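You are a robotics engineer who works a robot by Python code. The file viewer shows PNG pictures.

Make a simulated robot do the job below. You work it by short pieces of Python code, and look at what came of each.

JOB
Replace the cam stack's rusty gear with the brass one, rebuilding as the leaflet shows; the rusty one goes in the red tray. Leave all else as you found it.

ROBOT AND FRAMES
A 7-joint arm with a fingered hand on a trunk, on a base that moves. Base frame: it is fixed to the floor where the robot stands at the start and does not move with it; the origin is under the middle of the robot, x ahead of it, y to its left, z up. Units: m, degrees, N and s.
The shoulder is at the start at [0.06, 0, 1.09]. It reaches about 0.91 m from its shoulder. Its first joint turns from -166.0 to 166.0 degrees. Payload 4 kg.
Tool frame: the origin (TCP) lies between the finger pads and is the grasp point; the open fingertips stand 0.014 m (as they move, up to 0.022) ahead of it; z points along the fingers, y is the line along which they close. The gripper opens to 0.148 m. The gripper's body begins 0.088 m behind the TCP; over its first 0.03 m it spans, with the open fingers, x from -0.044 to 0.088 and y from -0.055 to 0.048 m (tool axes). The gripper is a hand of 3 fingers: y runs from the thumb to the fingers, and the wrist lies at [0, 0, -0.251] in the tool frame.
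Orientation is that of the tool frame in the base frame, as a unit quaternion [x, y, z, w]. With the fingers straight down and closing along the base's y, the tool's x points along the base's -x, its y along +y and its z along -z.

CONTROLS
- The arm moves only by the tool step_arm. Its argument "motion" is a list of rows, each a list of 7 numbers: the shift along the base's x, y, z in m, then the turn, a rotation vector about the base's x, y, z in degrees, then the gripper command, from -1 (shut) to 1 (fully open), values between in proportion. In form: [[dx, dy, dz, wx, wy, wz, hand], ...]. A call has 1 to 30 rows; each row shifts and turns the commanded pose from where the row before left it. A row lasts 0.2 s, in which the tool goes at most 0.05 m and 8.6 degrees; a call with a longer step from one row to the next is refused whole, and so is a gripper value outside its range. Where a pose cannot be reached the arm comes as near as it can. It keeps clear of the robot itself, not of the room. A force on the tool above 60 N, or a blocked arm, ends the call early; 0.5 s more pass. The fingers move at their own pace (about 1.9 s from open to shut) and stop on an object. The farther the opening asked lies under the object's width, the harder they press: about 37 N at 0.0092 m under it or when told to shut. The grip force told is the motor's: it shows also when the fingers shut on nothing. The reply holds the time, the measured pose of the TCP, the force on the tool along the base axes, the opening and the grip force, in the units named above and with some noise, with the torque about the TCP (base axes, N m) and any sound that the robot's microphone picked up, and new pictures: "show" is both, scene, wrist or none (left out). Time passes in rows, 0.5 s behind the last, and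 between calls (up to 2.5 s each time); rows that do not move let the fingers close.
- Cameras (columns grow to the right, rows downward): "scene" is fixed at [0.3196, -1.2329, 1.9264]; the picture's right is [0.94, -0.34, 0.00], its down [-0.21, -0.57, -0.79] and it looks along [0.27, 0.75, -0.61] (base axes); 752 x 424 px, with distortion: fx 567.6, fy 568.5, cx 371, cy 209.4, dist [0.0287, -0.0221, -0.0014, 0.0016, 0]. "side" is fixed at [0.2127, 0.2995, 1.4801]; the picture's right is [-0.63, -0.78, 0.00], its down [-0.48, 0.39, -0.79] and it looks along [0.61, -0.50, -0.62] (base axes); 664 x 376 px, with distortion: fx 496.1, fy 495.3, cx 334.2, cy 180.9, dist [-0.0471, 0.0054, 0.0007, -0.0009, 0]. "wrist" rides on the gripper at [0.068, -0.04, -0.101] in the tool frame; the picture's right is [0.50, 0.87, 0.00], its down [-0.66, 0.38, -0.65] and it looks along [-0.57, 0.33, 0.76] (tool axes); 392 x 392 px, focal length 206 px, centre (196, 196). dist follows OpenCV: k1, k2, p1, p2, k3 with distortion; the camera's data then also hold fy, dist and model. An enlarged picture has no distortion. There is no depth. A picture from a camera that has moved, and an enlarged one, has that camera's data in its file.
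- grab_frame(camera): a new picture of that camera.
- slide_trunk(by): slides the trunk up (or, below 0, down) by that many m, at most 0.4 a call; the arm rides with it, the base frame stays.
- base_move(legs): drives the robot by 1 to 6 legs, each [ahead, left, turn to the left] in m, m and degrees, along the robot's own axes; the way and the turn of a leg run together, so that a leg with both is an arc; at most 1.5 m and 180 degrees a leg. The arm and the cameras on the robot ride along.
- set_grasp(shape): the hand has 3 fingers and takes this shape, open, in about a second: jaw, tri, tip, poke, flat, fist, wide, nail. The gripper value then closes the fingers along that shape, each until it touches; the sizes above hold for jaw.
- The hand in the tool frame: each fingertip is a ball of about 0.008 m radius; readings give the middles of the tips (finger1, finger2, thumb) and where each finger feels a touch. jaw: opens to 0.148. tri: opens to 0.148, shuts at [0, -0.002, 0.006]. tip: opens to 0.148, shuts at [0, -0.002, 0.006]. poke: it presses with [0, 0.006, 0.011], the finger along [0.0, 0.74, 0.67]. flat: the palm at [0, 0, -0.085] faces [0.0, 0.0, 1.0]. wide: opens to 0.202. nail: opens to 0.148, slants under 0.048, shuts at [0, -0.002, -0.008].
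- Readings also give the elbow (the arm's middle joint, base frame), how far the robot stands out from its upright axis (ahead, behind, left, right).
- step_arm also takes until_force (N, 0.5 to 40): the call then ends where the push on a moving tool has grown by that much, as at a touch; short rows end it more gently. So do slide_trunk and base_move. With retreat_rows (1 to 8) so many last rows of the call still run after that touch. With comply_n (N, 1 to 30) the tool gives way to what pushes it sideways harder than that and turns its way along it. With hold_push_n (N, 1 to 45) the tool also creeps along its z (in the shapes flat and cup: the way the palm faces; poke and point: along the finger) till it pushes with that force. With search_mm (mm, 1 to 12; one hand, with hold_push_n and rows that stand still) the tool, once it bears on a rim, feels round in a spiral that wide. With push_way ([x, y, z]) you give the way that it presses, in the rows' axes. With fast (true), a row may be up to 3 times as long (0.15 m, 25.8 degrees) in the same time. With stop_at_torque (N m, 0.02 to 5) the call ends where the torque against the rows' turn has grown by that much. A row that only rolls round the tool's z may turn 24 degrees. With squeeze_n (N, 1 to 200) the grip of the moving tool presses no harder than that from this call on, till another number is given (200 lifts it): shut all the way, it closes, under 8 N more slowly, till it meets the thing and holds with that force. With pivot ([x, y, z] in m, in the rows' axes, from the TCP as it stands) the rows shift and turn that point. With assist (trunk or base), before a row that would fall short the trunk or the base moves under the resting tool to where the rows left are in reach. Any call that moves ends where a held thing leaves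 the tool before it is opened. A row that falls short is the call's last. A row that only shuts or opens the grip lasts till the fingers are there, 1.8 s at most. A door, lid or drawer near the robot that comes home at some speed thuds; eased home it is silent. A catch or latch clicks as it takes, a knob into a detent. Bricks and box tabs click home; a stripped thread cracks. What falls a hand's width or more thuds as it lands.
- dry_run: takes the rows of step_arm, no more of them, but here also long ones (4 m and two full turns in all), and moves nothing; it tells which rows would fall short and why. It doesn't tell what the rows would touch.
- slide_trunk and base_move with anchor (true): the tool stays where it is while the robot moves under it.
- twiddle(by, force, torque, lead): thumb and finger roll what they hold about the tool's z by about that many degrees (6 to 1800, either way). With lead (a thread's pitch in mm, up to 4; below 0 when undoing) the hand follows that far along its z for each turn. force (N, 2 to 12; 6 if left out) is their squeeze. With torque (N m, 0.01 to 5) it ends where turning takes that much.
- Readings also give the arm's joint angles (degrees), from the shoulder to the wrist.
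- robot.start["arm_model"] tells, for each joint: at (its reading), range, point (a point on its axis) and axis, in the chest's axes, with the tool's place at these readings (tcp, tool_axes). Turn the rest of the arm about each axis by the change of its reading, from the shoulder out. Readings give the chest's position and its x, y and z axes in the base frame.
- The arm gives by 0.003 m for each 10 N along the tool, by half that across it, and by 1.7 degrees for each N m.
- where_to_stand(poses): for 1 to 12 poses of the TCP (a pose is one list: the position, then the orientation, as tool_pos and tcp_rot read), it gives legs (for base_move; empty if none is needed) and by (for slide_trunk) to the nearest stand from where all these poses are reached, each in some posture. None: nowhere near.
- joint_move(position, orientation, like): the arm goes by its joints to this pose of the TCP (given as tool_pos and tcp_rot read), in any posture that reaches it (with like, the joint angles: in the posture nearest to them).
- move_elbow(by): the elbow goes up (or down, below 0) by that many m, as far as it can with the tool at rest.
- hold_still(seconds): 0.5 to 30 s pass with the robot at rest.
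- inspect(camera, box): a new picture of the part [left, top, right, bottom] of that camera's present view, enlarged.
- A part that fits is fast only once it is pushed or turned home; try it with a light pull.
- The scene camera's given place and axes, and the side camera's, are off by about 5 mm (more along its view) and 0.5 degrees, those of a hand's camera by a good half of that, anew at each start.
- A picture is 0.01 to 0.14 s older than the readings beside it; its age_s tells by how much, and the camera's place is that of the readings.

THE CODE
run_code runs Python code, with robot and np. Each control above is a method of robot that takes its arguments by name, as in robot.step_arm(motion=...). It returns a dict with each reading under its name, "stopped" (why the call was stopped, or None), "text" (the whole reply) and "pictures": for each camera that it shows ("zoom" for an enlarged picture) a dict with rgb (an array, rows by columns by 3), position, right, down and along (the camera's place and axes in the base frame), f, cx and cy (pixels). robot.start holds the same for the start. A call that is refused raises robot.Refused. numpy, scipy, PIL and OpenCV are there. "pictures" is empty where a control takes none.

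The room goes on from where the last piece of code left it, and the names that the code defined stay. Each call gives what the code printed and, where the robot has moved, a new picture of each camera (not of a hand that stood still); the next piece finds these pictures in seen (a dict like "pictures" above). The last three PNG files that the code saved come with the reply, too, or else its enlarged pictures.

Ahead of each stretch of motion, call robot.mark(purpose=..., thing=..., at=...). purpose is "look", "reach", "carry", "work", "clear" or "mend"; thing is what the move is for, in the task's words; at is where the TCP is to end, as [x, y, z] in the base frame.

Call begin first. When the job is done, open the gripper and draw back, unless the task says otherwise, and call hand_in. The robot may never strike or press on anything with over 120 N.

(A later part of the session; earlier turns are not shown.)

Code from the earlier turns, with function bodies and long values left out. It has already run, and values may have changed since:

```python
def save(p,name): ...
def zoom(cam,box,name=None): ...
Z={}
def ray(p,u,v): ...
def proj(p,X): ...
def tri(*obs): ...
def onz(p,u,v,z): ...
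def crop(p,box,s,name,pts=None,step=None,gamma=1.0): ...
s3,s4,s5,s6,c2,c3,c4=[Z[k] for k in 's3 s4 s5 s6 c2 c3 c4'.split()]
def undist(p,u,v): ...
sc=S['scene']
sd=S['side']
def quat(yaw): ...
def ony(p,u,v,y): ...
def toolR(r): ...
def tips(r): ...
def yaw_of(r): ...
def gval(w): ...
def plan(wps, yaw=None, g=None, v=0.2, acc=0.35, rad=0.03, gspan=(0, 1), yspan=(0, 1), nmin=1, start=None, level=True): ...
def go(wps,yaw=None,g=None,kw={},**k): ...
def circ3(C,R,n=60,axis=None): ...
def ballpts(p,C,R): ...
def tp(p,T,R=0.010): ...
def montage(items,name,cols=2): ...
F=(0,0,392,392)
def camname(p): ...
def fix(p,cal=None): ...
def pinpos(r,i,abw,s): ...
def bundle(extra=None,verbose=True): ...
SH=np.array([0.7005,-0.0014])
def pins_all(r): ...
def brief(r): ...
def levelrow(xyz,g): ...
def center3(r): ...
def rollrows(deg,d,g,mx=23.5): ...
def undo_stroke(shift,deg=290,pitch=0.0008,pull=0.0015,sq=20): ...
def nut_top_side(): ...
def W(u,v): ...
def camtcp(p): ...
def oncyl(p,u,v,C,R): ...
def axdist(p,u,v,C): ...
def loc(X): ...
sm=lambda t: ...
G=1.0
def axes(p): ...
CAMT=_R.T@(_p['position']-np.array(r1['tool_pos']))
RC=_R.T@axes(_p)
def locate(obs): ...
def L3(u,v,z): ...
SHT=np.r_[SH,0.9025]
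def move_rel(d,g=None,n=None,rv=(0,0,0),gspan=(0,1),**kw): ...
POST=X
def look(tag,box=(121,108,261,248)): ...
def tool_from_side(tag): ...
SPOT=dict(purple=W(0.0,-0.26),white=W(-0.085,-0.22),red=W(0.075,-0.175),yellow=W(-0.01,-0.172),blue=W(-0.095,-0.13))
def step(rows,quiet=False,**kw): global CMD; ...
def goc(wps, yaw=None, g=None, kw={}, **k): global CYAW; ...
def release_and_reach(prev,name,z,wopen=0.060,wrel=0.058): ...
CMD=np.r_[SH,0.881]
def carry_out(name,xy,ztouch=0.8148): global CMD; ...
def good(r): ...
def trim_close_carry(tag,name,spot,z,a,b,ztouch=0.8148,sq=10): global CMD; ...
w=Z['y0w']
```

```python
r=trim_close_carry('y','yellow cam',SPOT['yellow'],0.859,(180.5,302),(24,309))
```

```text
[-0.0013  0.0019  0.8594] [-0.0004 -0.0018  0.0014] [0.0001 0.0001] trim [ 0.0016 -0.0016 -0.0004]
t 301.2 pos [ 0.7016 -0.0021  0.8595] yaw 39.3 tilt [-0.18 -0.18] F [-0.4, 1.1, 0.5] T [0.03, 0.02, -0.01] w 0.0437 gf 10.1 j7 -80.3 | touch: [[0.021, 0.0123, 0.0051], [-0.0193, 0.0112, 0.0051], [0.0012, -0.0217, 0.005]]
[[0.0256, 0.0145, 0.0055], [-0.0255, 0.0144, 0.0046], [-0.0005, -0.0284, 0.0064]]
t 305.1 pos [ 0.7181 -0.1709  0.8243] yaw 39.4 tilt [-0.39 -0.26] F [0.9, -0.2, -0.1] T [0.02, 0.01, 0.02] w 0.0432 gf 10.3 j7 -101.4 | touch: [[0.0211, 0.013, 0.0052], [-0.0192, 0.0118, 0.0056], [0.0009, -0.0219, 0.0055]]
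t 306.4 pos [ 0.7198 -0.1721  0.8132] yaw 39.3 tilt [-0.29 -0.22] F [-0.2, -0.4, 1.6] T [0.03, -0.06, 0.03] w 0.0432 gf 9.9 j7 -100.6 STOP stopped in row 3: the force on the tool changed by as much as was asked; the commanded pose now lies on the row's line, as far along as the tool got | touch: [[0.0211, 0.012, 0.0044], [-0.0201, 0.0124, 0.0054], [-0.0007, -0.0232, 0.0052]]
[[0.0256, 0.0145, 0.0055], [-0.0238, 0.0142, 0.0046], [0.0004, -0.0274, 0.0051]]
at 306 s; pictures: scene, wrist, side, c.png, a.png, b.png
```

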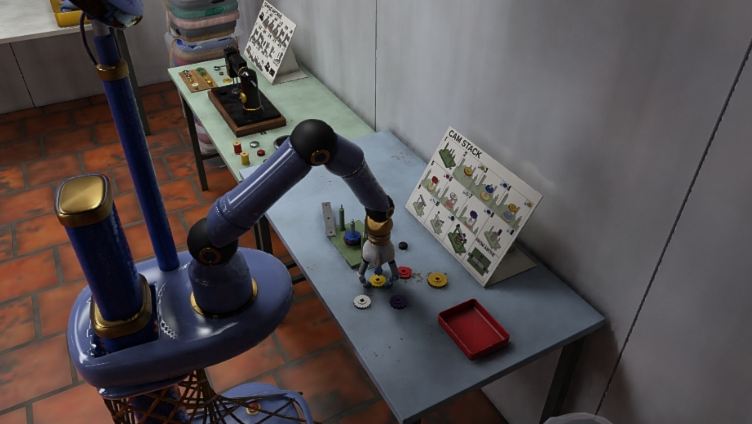

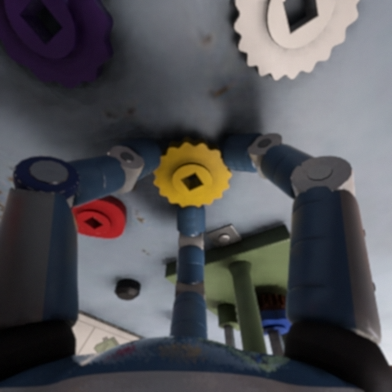

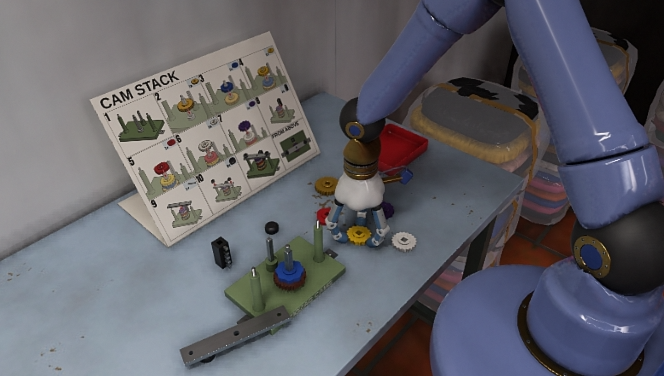

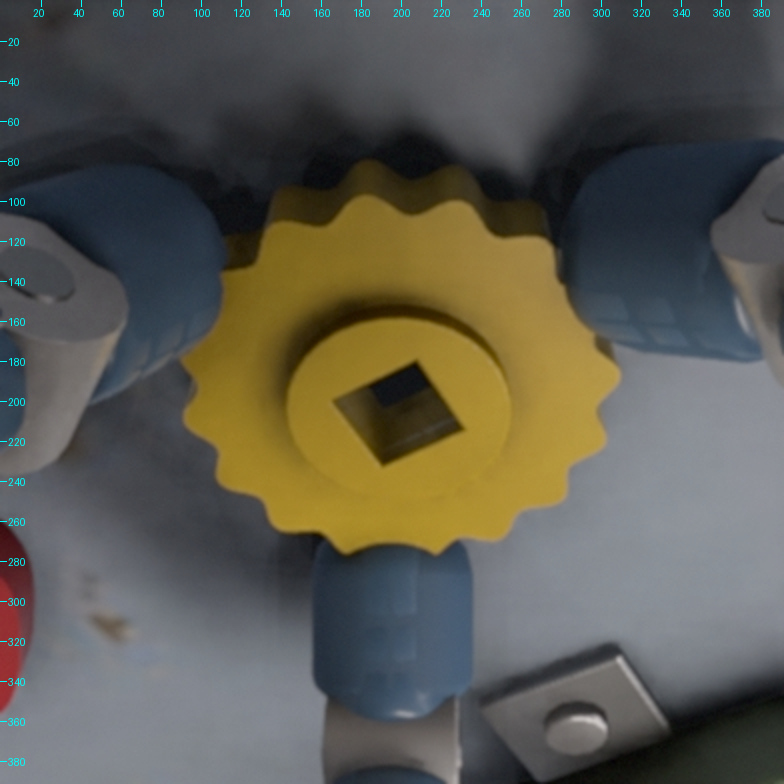

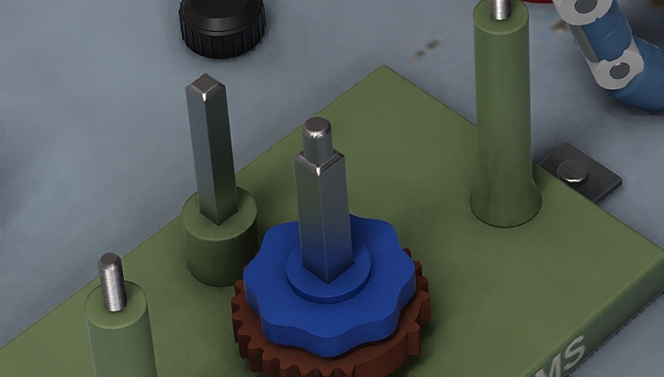

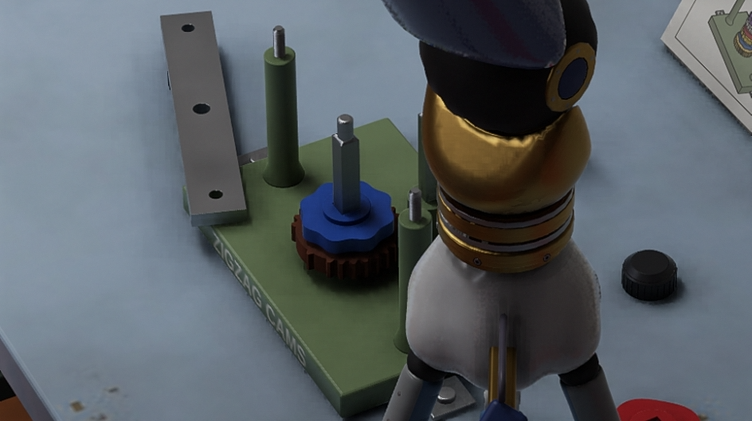

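```python
r=release_and_reach('yellow cam','blue cam',0.8495,0.060,0.060)
look('bl0',(96,108,286,298))
w=Z['bl0w'];print(proj(fix(w),[SHT,POST]))
```

```text
t 311.2 pos [0.7012 0.     0.8496] yaw 39.2 tilt [-0.36 -0.37] F [0.2, -0.3, 0.5] T [0.02, -0.03, -0.02] w 0.061 gf 0.1 j7 -79.4
[[191.0149 313.9189]
 [ 37.1851 310.4909]]
at 311 s; pictures: scene, wrist, side, a.png, b.png, c.png
```

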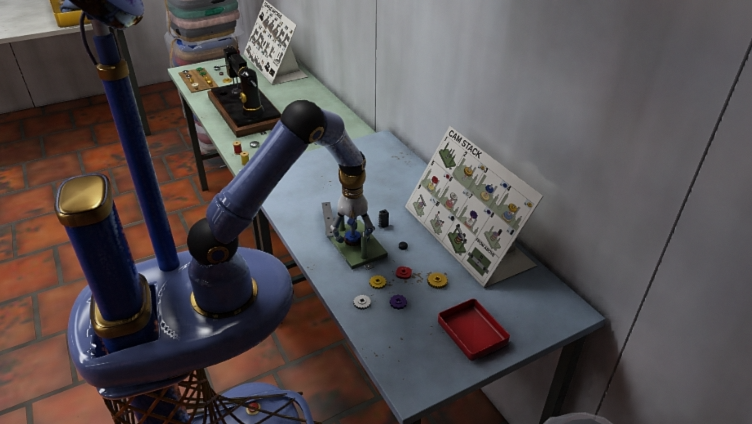

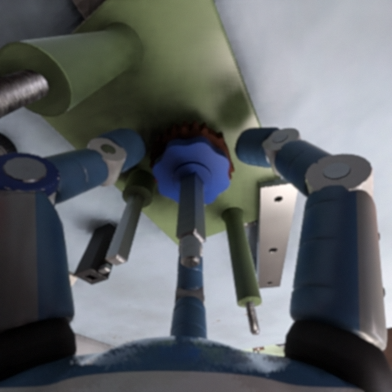

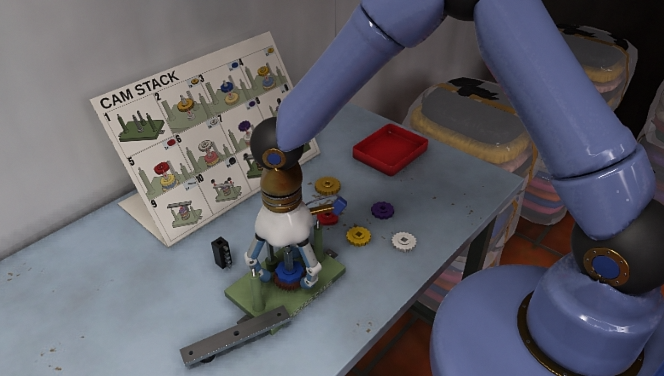

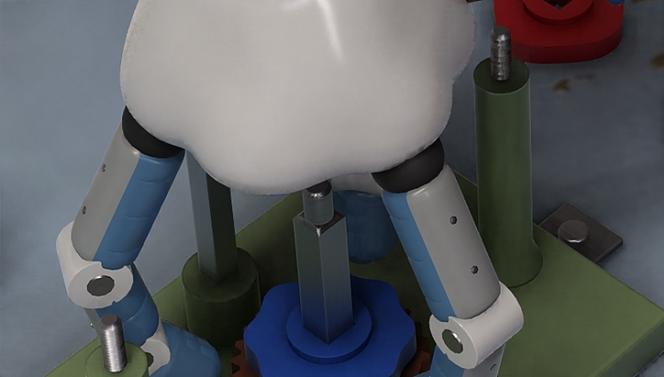

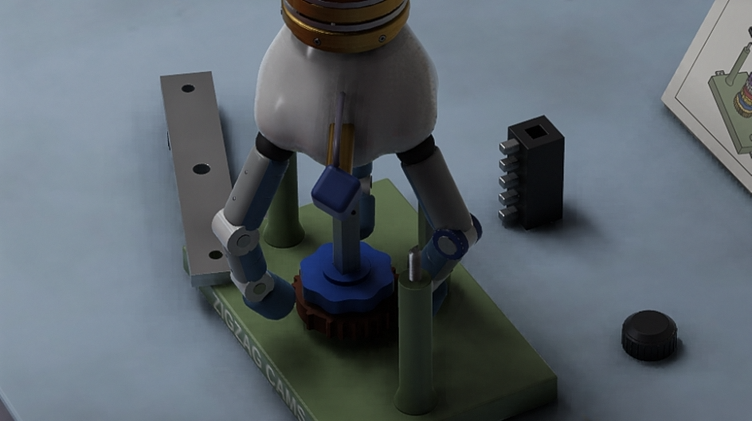

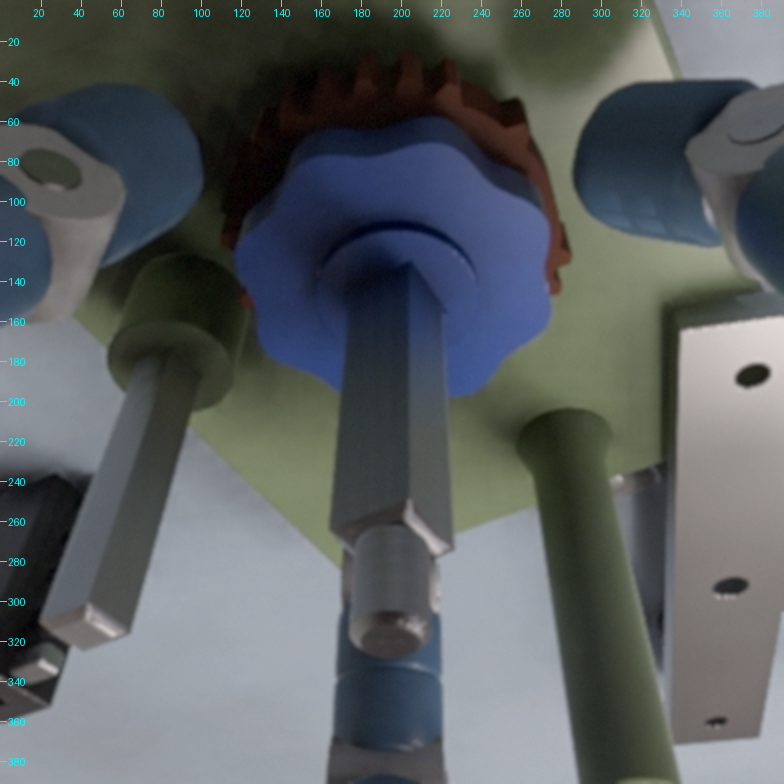

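```python
r=trim_close_carry('bl','blue cam',SPOT['blue'],0.8488,(194.5,317),(42,312.5))
```

```text
[ 0.0007 -0.0003  0.8488] [-0.     -0.0019  0.0005] [0. 0.] trim [-0.0007  0.0002 -0.    ]
t 312.7 pos [0.7005 0.001  0.8495] yaw 39.2 tilt [-0.29 -0.22] F [0.3, 1.4, 0.0] T [0.0, 0.02, -0.01] w 0.0436 gf 10.2 j7 -79.3 | touch: [[0.022, 0.0123, 0.0051], [-0.0194, 0.0119, 0.0069], [0.0008, -0.0227, 0.0055]]
[[0.0261, 0.0156, 0.0047], [-0.0244, 0.0136, 0.006], [-0.0002, -0.0293, 0.0051]]
t 316.7 pos [ 0.6275 -0.1436  0.8212] yaw 39.2 tilt [-0.29 -0.22] F [-0.1, 0.2, -0.2] T [-0.03, 0.01, 0.0] w 0.043 gf 10.1 j7 -90.8 | touch: [[0.0222, 0.0122, 0.0056], [-0.018, 0.0102, 0.0064], [0.0008, -0.023, 0.0044]]
t 317.9 pos [ 0.6282 -0.1432  0.8153] yaw 39.3 tilt [-0.32 -0.12] F [0.1, 0.4, 0.2] T [-0.02, 0.02, -0.01] w 0.0432 gf 10.4 j7 -89.7 STOP stopped in row 3: the force on the tool changed by as much as was asked; the commanded pose now lies on the row's line, as far along as the tool got | touch: [[0.022, 0.0122, 0.0053], [-0.0185, 0.0114, 0.0056], [0.0014, -0.0233, 0.0051]]
[[0.0261, 0.0156, 0.0047], [-0.0236, 0.0126, 0.0057], [-0.0002, -0.0293, 0.0051]]
at 318 s; pictures: scene, wrist, side, c.png, a.png, b.png
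```

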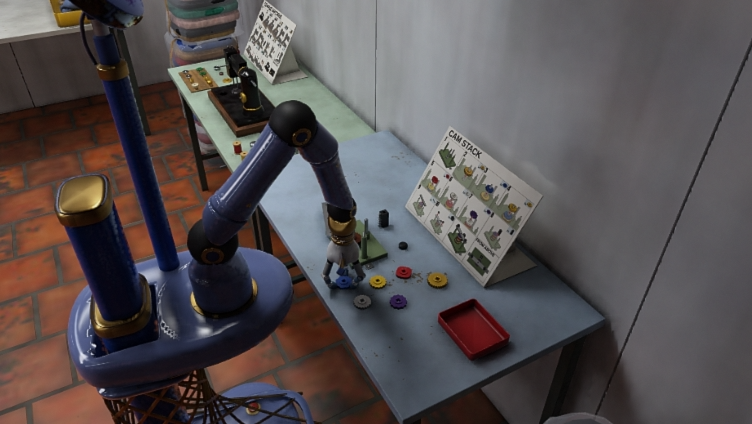

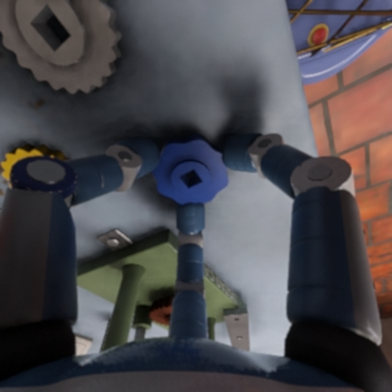

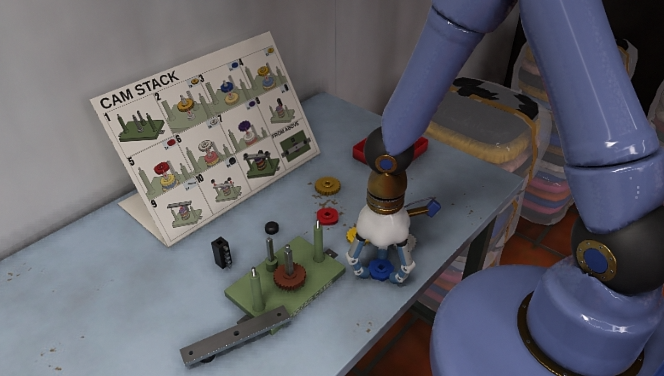

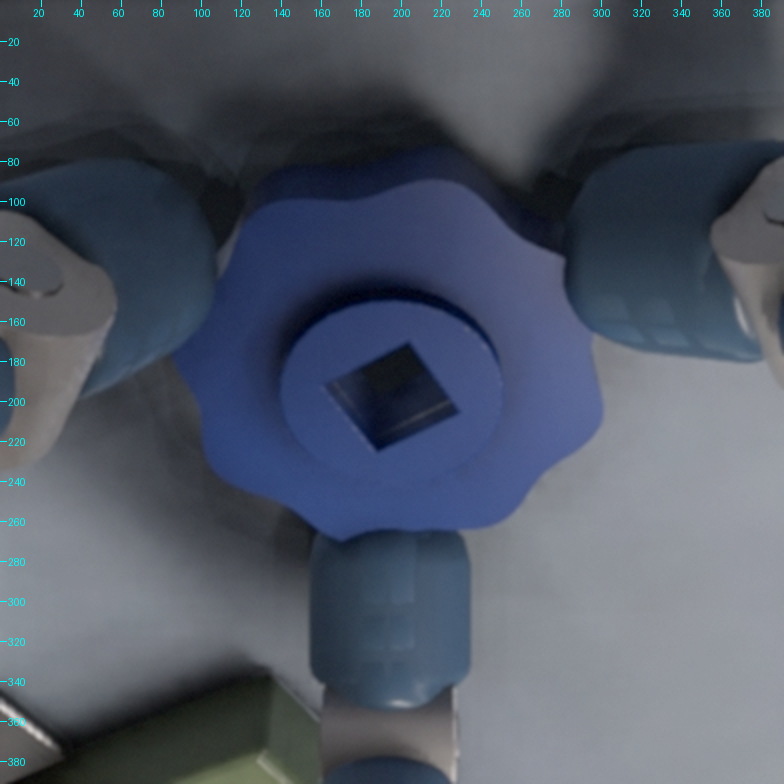

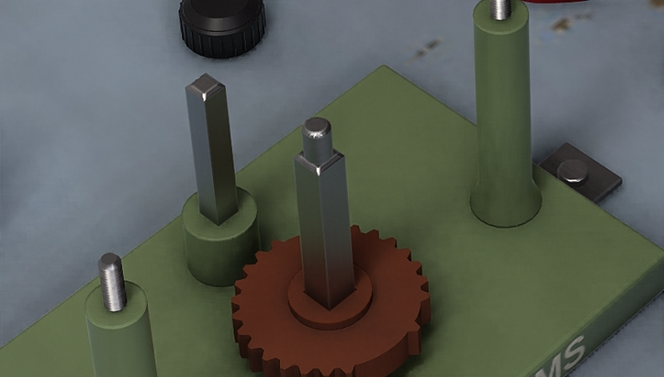

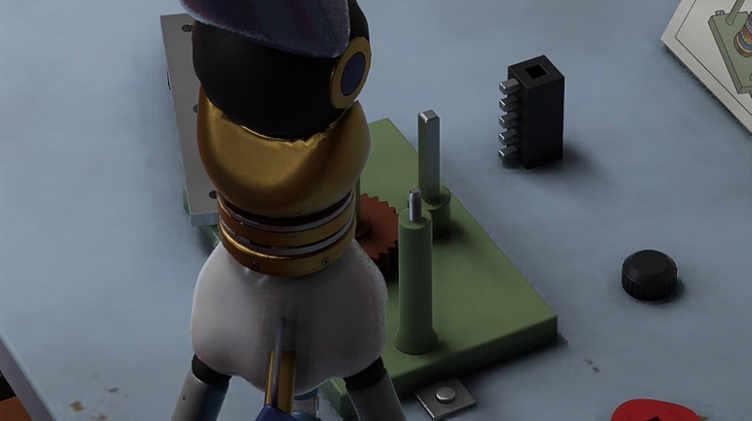

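```python
r=release_and_reach('blue cam','rusty gear',0.838,0.068,0.060)
look('g0',(86,108,296,318))
w=Z['g0w'];print(proj(fix(w),[SHT,POST]))
s5f,c4f=fix(s5),fix(c4)
TR=[tri((s5f,*a),(c4f,*b))[0] for a,b in (((109,196),(385,36)),((342,313),(175,124)),((560,153),(376,364)),((333,54),(597,260)))];print([loc(x) for x in TR],np.mean(TR,0))
```

```text
t 322.3 pos [0.6993 0.0001 0.8375] yaw 39.3 tilt [-0.29 -0.22] F [0.2, -0.2, -0.1] T [-0.01, -0.02, -0.02] w 0.0678 gf 0.1 j7 -77.9
[[193.6009 349.1224]
 [ 42.0225 328.3911]]
[array([ 0.169 , -0.3688,  0.8301]), array([ 0.058 , -0.3681,  0.8304]), array([ 0.0574, -0.5111,  0.8303]), array([ 0.1688, -0.5115,  0.8297])] [ 0.8827 -0.4175  0.8301]
at 322 s; pictures: scene, wrist, side, a.png, b.png, c.png
```

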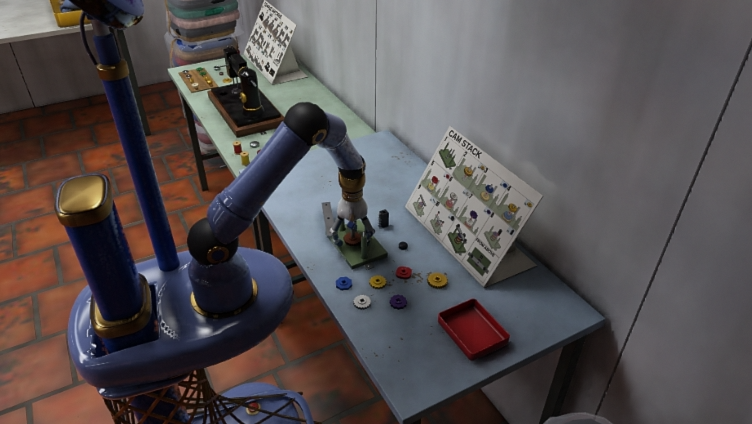

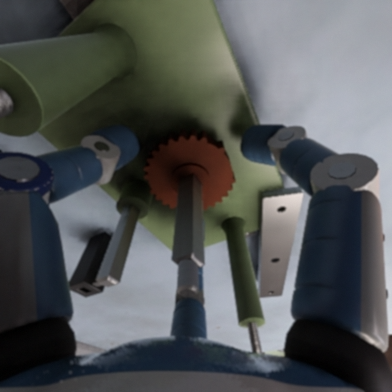

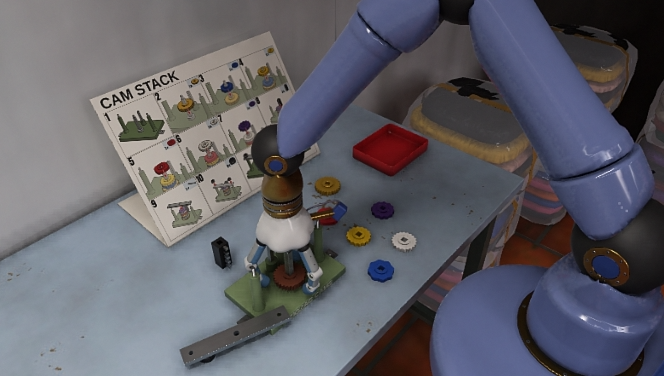

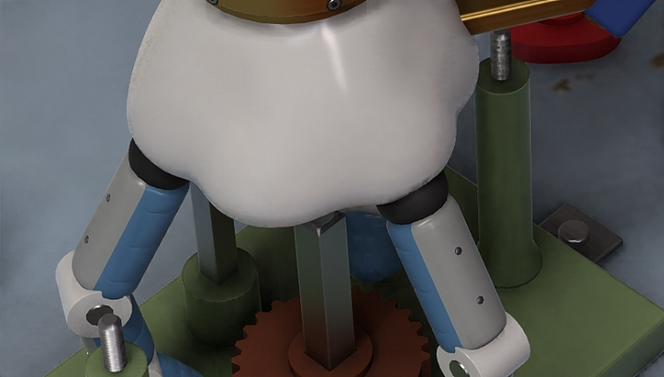

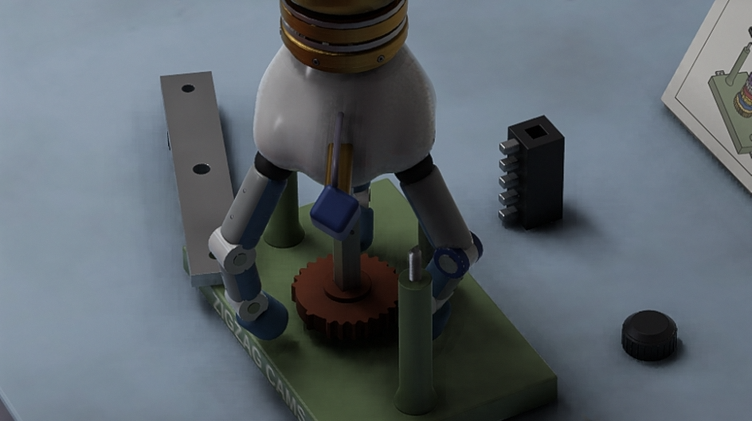

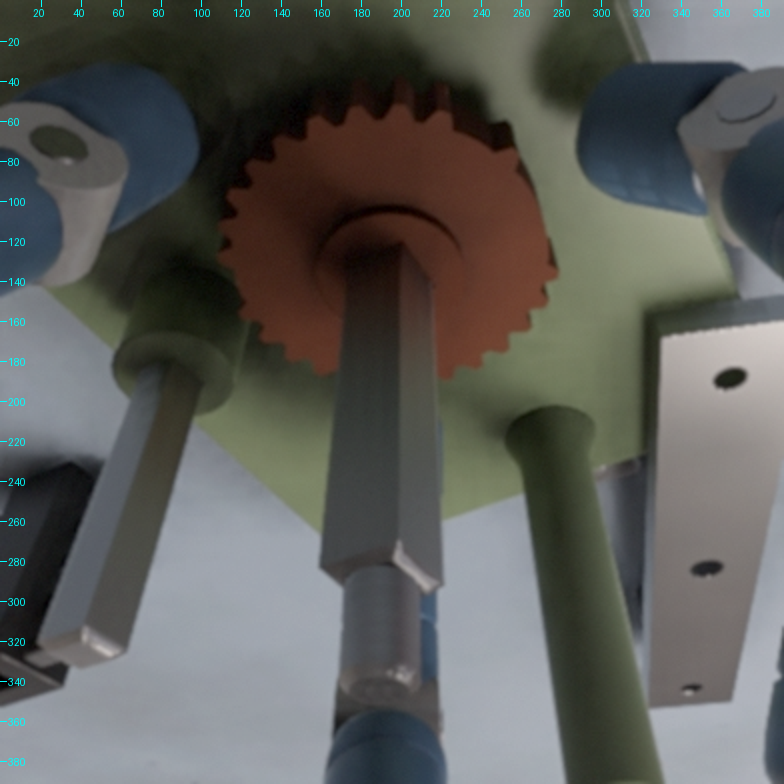

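```python
r=trim_close_carry('g','rusty gear',None,0.8372,(189,344.5),(41,324.5),sq=12)
TP=W(0.124,-0.435)
if good(r):
    robot.mark(purpose="carry",thing="rusty gear",at=[*TP,0.818])
    rows=plan([[CMD[0],CMD[1],0.946],[*TP,0.946],[*TP,0.85]],None,None,start=CMD,rad=0.022,v=0.18,acc=0.25)
    print(robot.dry_run(motion=[[float(x) for x in r_] for r_ in rows])['text'])
    r=step(rows)
    Z['g2s']=zoom('side',[330,100,450,190],'a.png');Z['g2c']=zoom('scene',[410,270,535,363],'b.png');Z['g2w']=zoom('wrist',[121,108,261,248]);crop(Z['g2w'],F,2,'c.png',gamma=.7)
```

```text
[-0.0007 -0.0008  0.837 ] [-0.0011 -0.0003  0.0013] [0.0001 0.0001] trim [0.0005 0.0009 0.0002]
t 323.8 pos [0.7012 0.0018 0.8374] yaw 39.3 tilt [-0.29 -0.22] F [0.4, 0.1, -0.1] T [-0.01, -0.01, 0.04] w 0.0503 gf 11.7 j7 -77.7 | touch: [[0.0254, 0.0141, 0.0053], [-0.0234, 0.014, 0.0045], [0.0006, -0.0269, 0.0049]]
[[0.0291, 0.0175, 0.006], [-0.0282, 0.0158, 0.0047], [0.0002, -0.0314, 0.006]]
every row is in reach
fingertips at the last pose, as now bent (base frame): [[0.859, -0.414, 0.845], [0.904, -0.379, 0.846], [0.913, -0.434, 0.845]]
t 329.7 pos [ 0.8928 -0.409   0.8528] yaw 39.3 tilt [-0.29 -0.22] F [0.1, -0.3, -1.6] T [-0.01, -0.06, 0.0] w 0.05 gf 11.9 j7 -137.4 | touch: [[0.0255, 0.013, 0.0058], [-0.0224, 0.013, 0.0051], [0.0007, -0.0271, 0.0053]]
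at 330 s; pictures: scene, wrist, side, a.png, b.png, c.png
```

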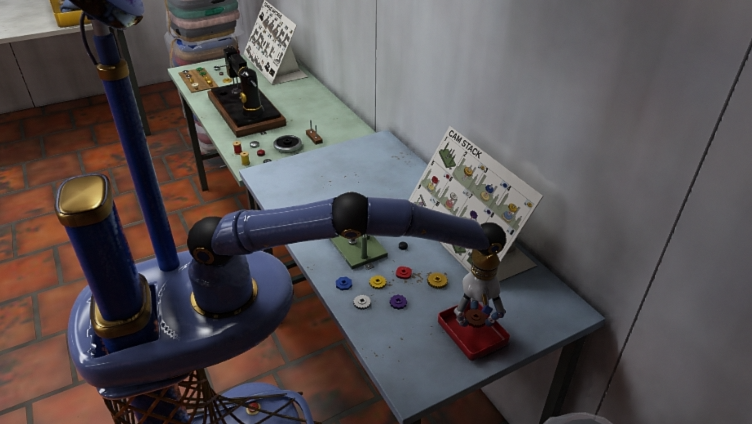

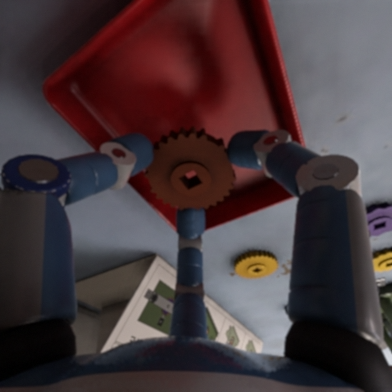

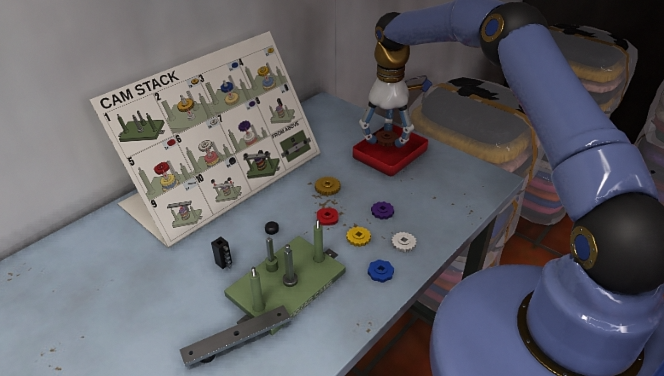

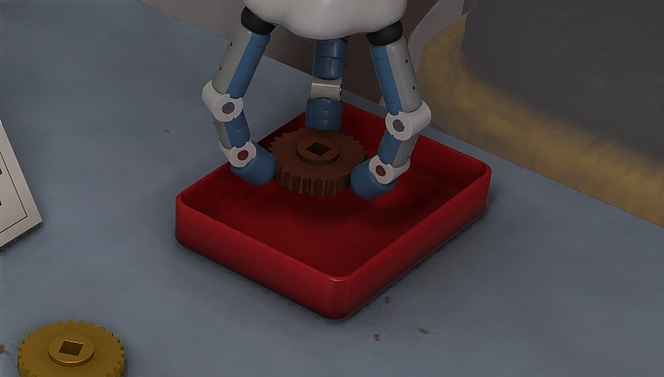

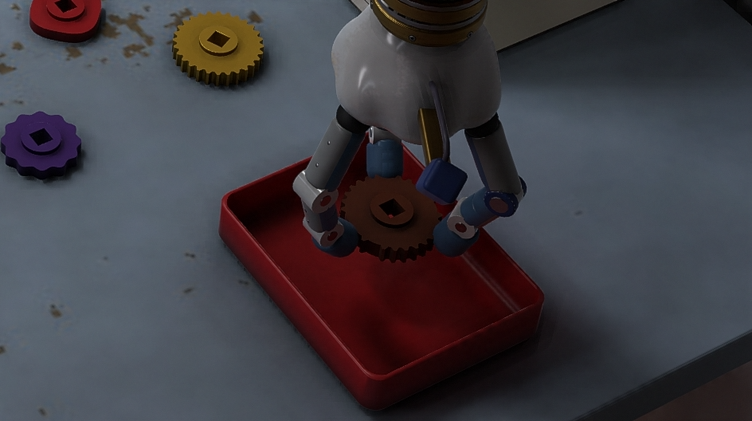

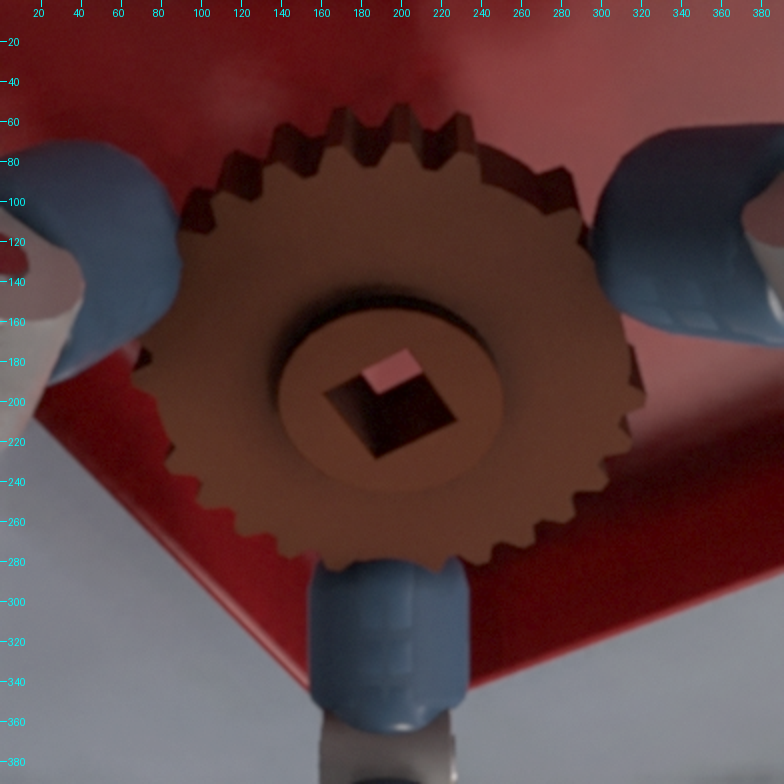

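```python
r=step([[0,0,-0.005,0,0,0,-1]]*8,until_force=2.5);print(r['fingertips'])
Z['T1s']=zoom('side',[285,160,395,222]);Z['T2s']=zoom('side',[320,195,430,257]);Z['T3s']=zoom('side',[320,235,430,297])
Z['T1c']=zoom('scene',[330,250,455,320])
save(Z['T1c'],'a.png');save(Z['T2s'],'b.png')
Z['T4s']=zoom('side',[235,235,345,297],'c.png')
```

```text
t 331.9 pos [ 0.8919 -0.4089  0.8174] yaw 39.2 tilt [-0.29 -0.22] F [-0.3, -0.1, -1.2] T [0.04, 0.02, 0.03] w 0.0505 gf 12.4 j7 -137.2 STOP stopped in row 8: the force on the tool changed by as much as was asked; the commanded pose now lies on the row's line, as far along as the tool got | touch: [[0.0252, 0.0126, 0.0054], [-0.0228, 0.0137, 0.0061], [0.0011, -0.0279, 0.0059]]
[[0.029, 0.016, 0.005], [-0.0285, 0.0154, 0.0048], [-0.0001, -0.033, 0.0062]]
at 332 s; pictures: scene, wrist, side, a.png, b.png, c.png
```

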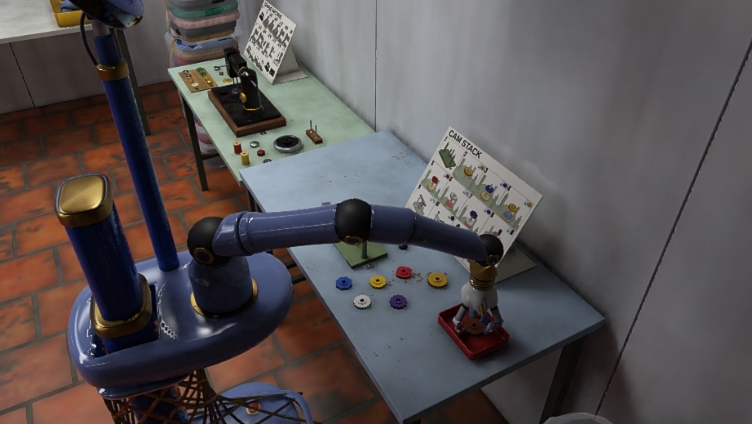

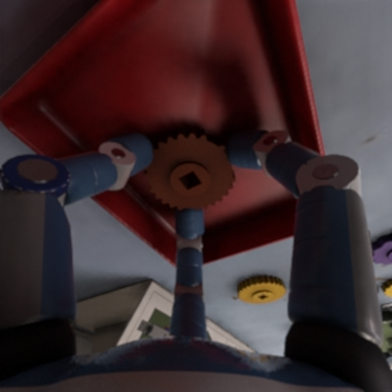

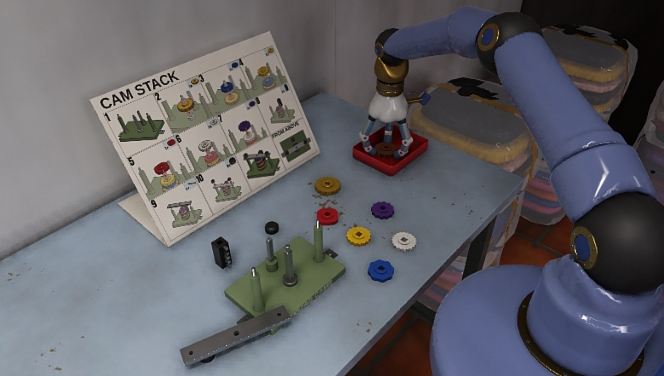

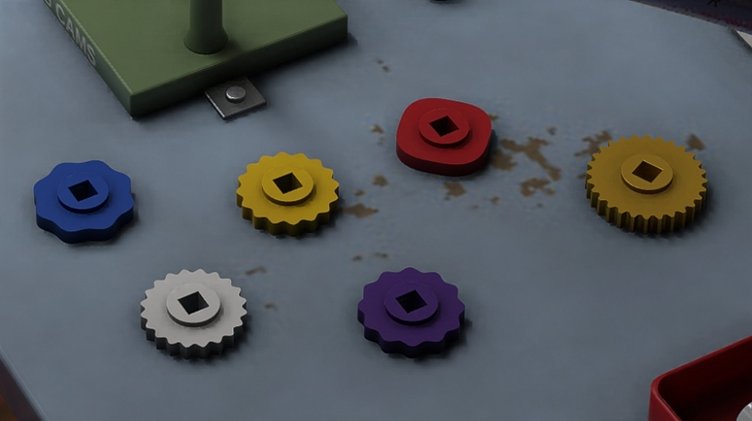

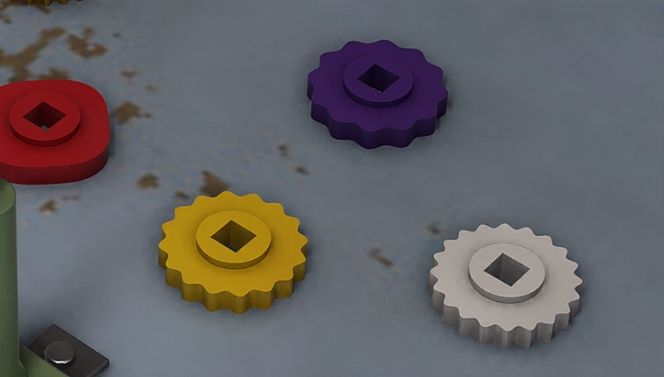

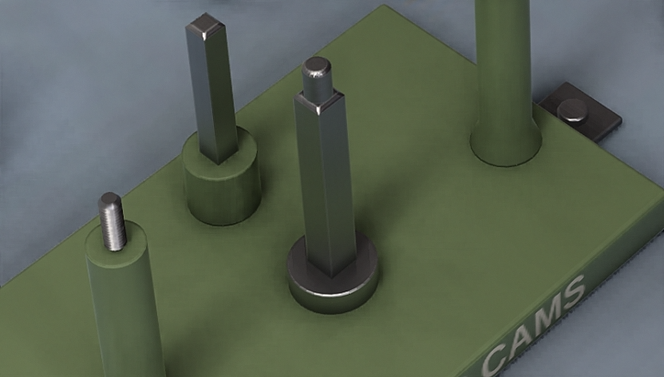

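```python
from scipy.ndimage import map_coordinates,gaussian_filter
from scipy.optimize import minimize
def prep(p,sig):
    a=np.asarray(p['rgb']).astype(np.float32)/255
    a=np.sqrt(a+0.004)
    return [gaussian_filter(a[...,k],sig) for k in range(3)]
def sqpts(x,s,n=14,m=0.8):
    c=x[:3];th=np.radians(x[3]);P=[];N=[]
    for k in range(4):
        e=np.array([np.cos(th+k*np.pi/2),np.sin(th+k*np.pi/2),0]);t=np.array([-e[1],e[0],0])
        for a in np.linspace(-m,m,n): P.append(c+e*s/2+t*a*s/2);N.append(t)
    return np.array(P),np.array(N)
def edge_score(p,im,P,Tn,h=1.0,groups=4):
    a=proj(p,P);b=proj(p,P+Tn*1e-4);t=b-a;t/=np.linalg.norm(t,axis=1)[:,None];nn=np.stack([-t[:,1],t[:,0]],1)
    g=np.stack([map_coordinates(c,(a+nn*h)[:,::-1].T,order=1,mode='nearest')-map_coordinates(c,(a-nn*h)[:,::-1].T,order=1,mode='nearest') for c in im],1)
    g=np.linalg.norm(g,axis=1)
    return np.sqrt(g.reshape(groups,-1).mean(1)+1e-4).sum()
def fit_square(pics,X0,yaw0,s=0.0102,fitz=True,fits=False,sigs=(2.0,1.0),yawscan=None):
    x=np.r_[X0,yaw0,s];sc_=np.array([1e-3,1e-3,1e-3,5,1e-3]);free=[0,1]+([2] if fitz else [])+[3]+([4] if fits else [])
    for sig in sigs:
        ims=[prep(p,sig) for p in pics]
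        def f(y):
            xx=x.copy();xx[free]+=y*sc_[free];P,N=sqpts(xx,xx[4]);return -sum(edge_score(p,im,P,N,h=max(sig,1)) for p,im in zip(pics,ims))
        n=len(free);o=minimize(f,np.zeros(n),method='Nelder-Mead',options=dict(initial_simplex=np.vstack([np.zeros(n),np.eye(n)*0.25*sig]),xatol=0.01,fatol=1e-5))
        x[free]+=o.x*sc_[free]
    return x,-o.fun
def sqdraw(x): return sqpts(x,x[4],n=8,m=1)[0]
def around(p,X,h,s,pts,gamma=.55):
    u,v=proj(p,X);u=int(round(u));v=int(round(v));return (p,(u-h,v-h,u+h,v+h),s,dict(pts=proj(p,pts),gamma=gamma))
T1s,T2s,T3s,T1c,T4s=[fix(Z[k]) for k in ('T1s','T2s','T3s','T1c','T4s')]
HOLE={};items=[]
for n,ps,uv,z,y0 in (('brass',T1s,(648,172),0.813,None),('blue',T3s,(83,190),0.811,9),('yellow',T2s,(288,182),0.811,9),('red',T2s,(444,126),0.811,9),('white',T2s,(193,302),0.811,9),('purple',T2s,(411,301),0.811,9)):
    X0=onz(T1c,*uv,z)
    best=max((fit_square([ps,T1c],X0,y,fits=True) for y in ([y0] if y0 else [20,35,50,65])),key=lambda a:a[1]);x=best[0];HOLE[n]=x
    print(n,x,loc(x[:3]),round(best[1],2));items+= [around(ps,x[:3],40,5,sqdraw(x)),around(T1c,x[:3],25,8,sqdraw(x))]
montage(items,'a.png',cols=4)
crop(T4s,(270,40,400,320),4,'b.png',gamma=.6,pts=proj(T4s,np.vstack([sqdraw(np.r_[SH,z,9.2,0.0096]) for z in (0.890,0.823)])))
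```

```text
brass [ 0.8761 -0.2225  0.8128 34.1384  0.0103] [ 0.138  -0.2464  0.8128] 4.23
blue [ 0.6263 -0.1463  0.8113  9.5826  0.0104] [-0.0964 -0.1312  0.8113] 3.84
yellow [ 0.717  -0.1727  0.811   9.3283  0.0104] [-0.0111 -0.1718  0.811 ] 4.71
red [ 0.7997 -0.1613  0.8109 10.2343  0.0104] [ 0.0723 -0.1737  0.8109] 4.03
white [ 0.6516 -0.2297  0.8113  9.4811  0.0104] [-0.0847 -0.2176  0.8113] 4.93
purple [ 0.7435 -0.261   0.8114  9.9505  0.0103] [ 0.0009 -0.2632  0.8114] 3.93
at 332 s; pictures: a.png, b.png
```

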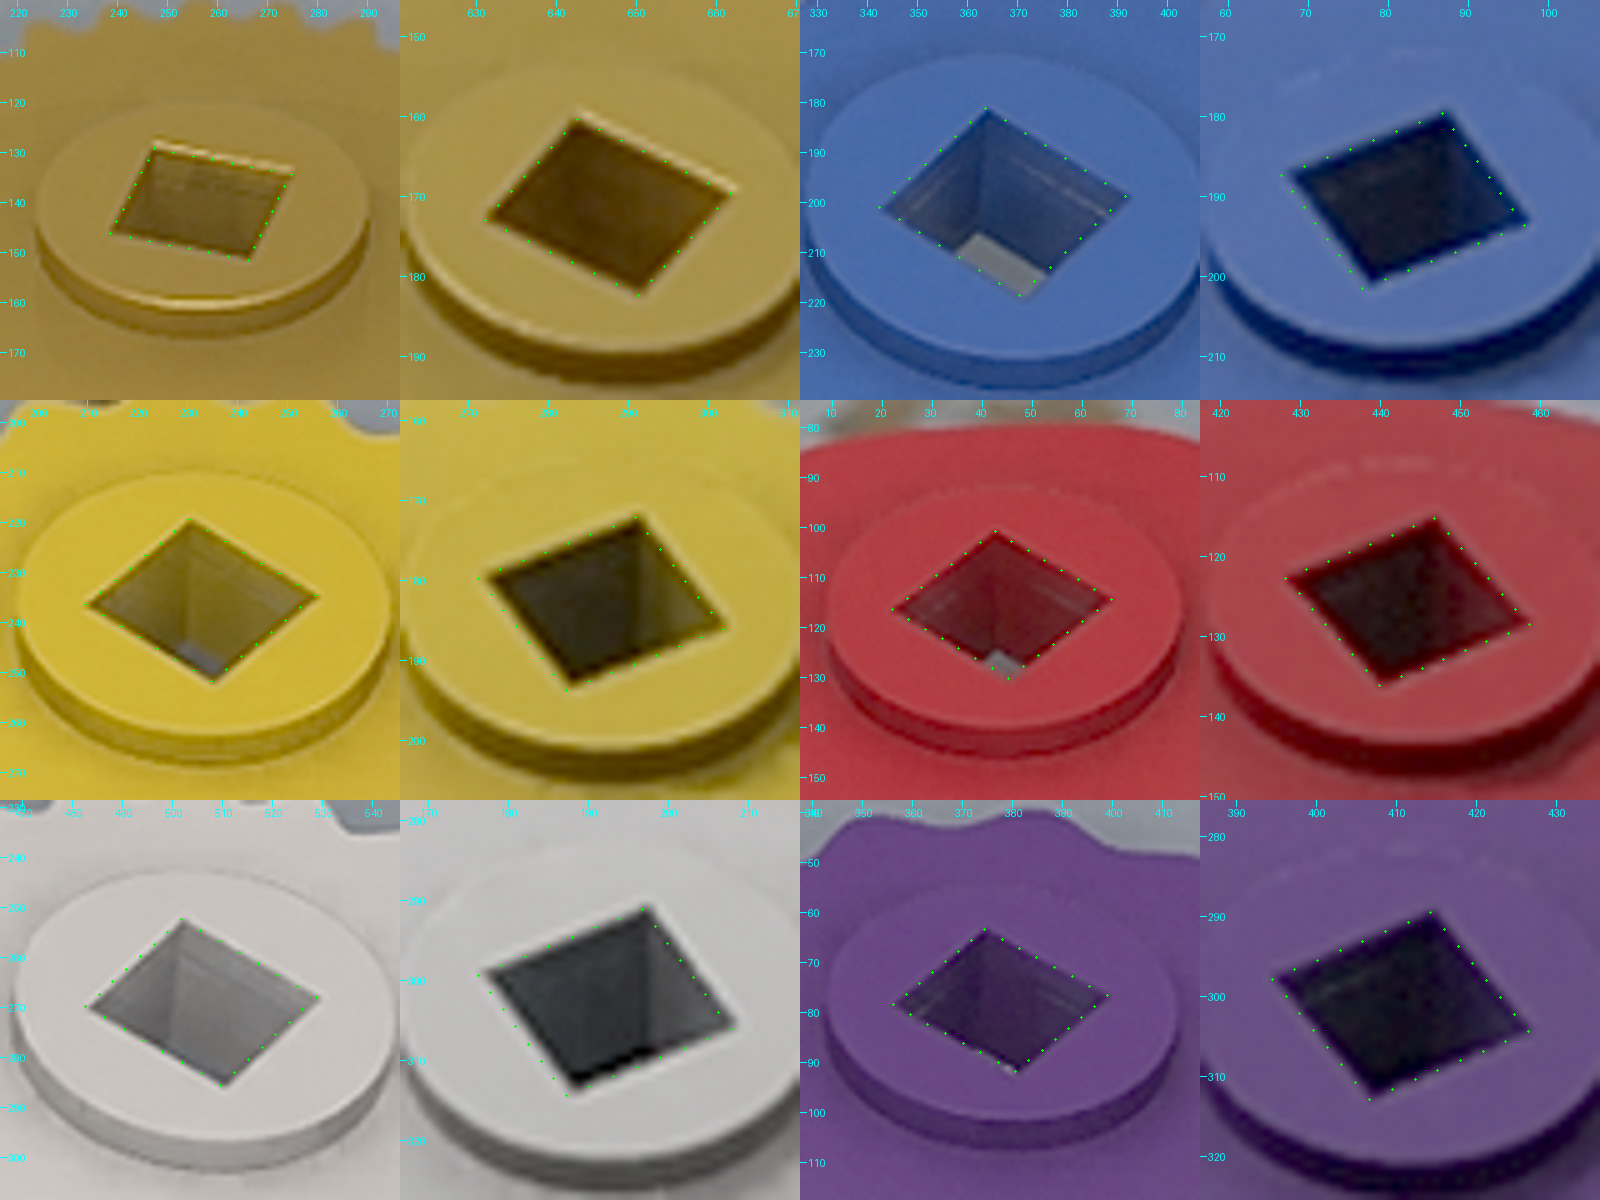

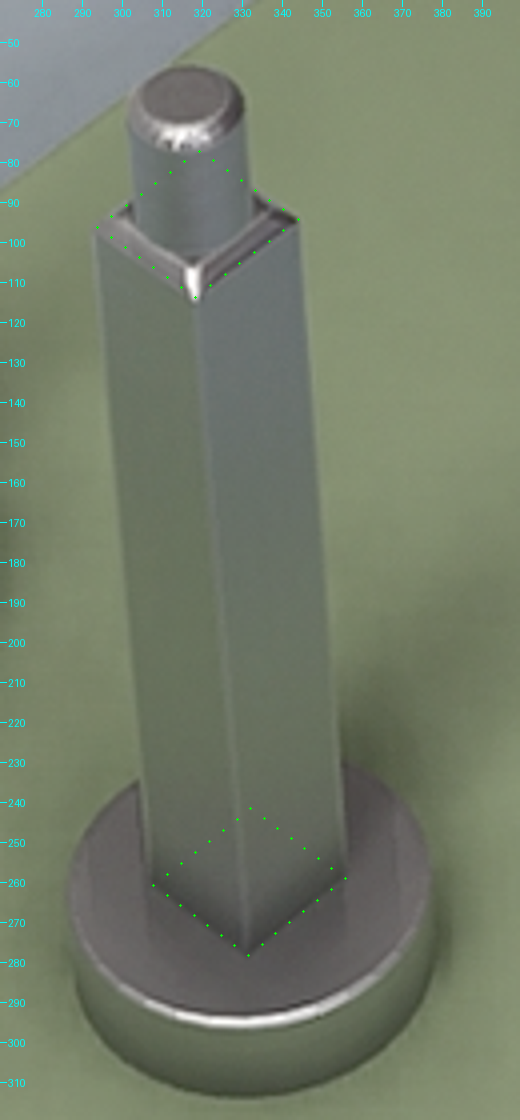

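```python
CMD[2]=0.8178
robot.mark(purpose="clear",thing="rusty gear",at=[*CMD[:2],0.87])
step([[0,0,0,0,0,0,gval(0.060)]])
BR=HOLE['brass'][:2]
robot.mark(purpose="reach",thing="brass gear",at=[*BR,0.8155])
r=goc([[CMD[0],CMD[1],0.885],[*BR,0.885],[*BR,0.822]],64.1,gval(0.068),rad=0.03,gspan=(0.3,0.6),yspan=(0.25,0.8));print(r['joint angles'])
def look_table(tag,X):
    u,v=proj(fix(sd),X);Z[tag+'s']=zoom('side',[int(u)-55,int(v)-36,int(u)+55,int(v)+26],'a.png')
    u,v=proj(fix(sc),X);Z[tag+'c']=zoom('scene',[int(u)-62,int(v)-42,int(u)+63,int(v)+28],'b.png')
    Z[tag+'w']=zoom('wrist',[121,108,261,248]);crop(Z[tag+'w'],F,2,'c.png',gamma=.7)
look_table('B0',HOLE['brass'][:3])
def inhand(p,X0,yaw0,fitz=False):
    pf=fix(p);x,sc_=fit_square([pf],X0,yaw0,s=0.01035,fitz=fitz,sigs=(4.0,2.0,1.0));return pf,x
def hand_from_hole(p,H):
    # true TCP from the hole's place in the hand picture, at the read height
    pf=fix(p);best=None
    for dx in (-0.002,0,0.002):
      for dy in (-0.002,0,0.002):
        c=fit_square([pf],H[:3]+[dx,dy,0],H[3],s=0.01035,fitz=False,sigs=(3.0,1.0))
        if best is None or c[1]>best[1]: best=c
    x=best[0];R=axes(pf)@RC.T;t=pf['position']-R@CAMT
    return t+(H[:3]-x[:3]),x,pf
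t,x,pf=hand_from_hole(Z['B0w'],HOLE['brass']);print(t,x,CMD)
crop(pf,F,2,'c.png',gamma=.7,pts=proj(pf,sqdraw(x)))
```

```text
t 333.2 pos [ 0.8919 -0.4089  0.8174] yaw 39.2 tilt [-0.29 -0.22] F [0.24, -0.02, 0.92] T [0.03, 0.0, 0.03] w 0.0598 gf 0.0 j7 -137.2 | touch: [[0.0315, 0.0221, 0.0147], [-0.0299, 0.0216, 0.0147], None]
t 336.1 pos [ 0.8768 -0.2198  0.8221] yaw 64.3 tilt [-0.17 -0.38] F [1.0, -0.5, -0.1] T [0.03, -0.04, 0.01] w 0.0671 gf 0.1 j7 -137.5
[19.0, 58.8, 29.2, 74.9, -31.4, 54.2, -137.5]
[ 0.8746 -0.2218  0.8221] [ 0.8773 -0.2211  0.8128 34.1831  0.0103] [ 0.8761 -0.2225  0.822 ]
at 336 s; pictures: scene, wrist, side, a.png, b.png, c.png
```

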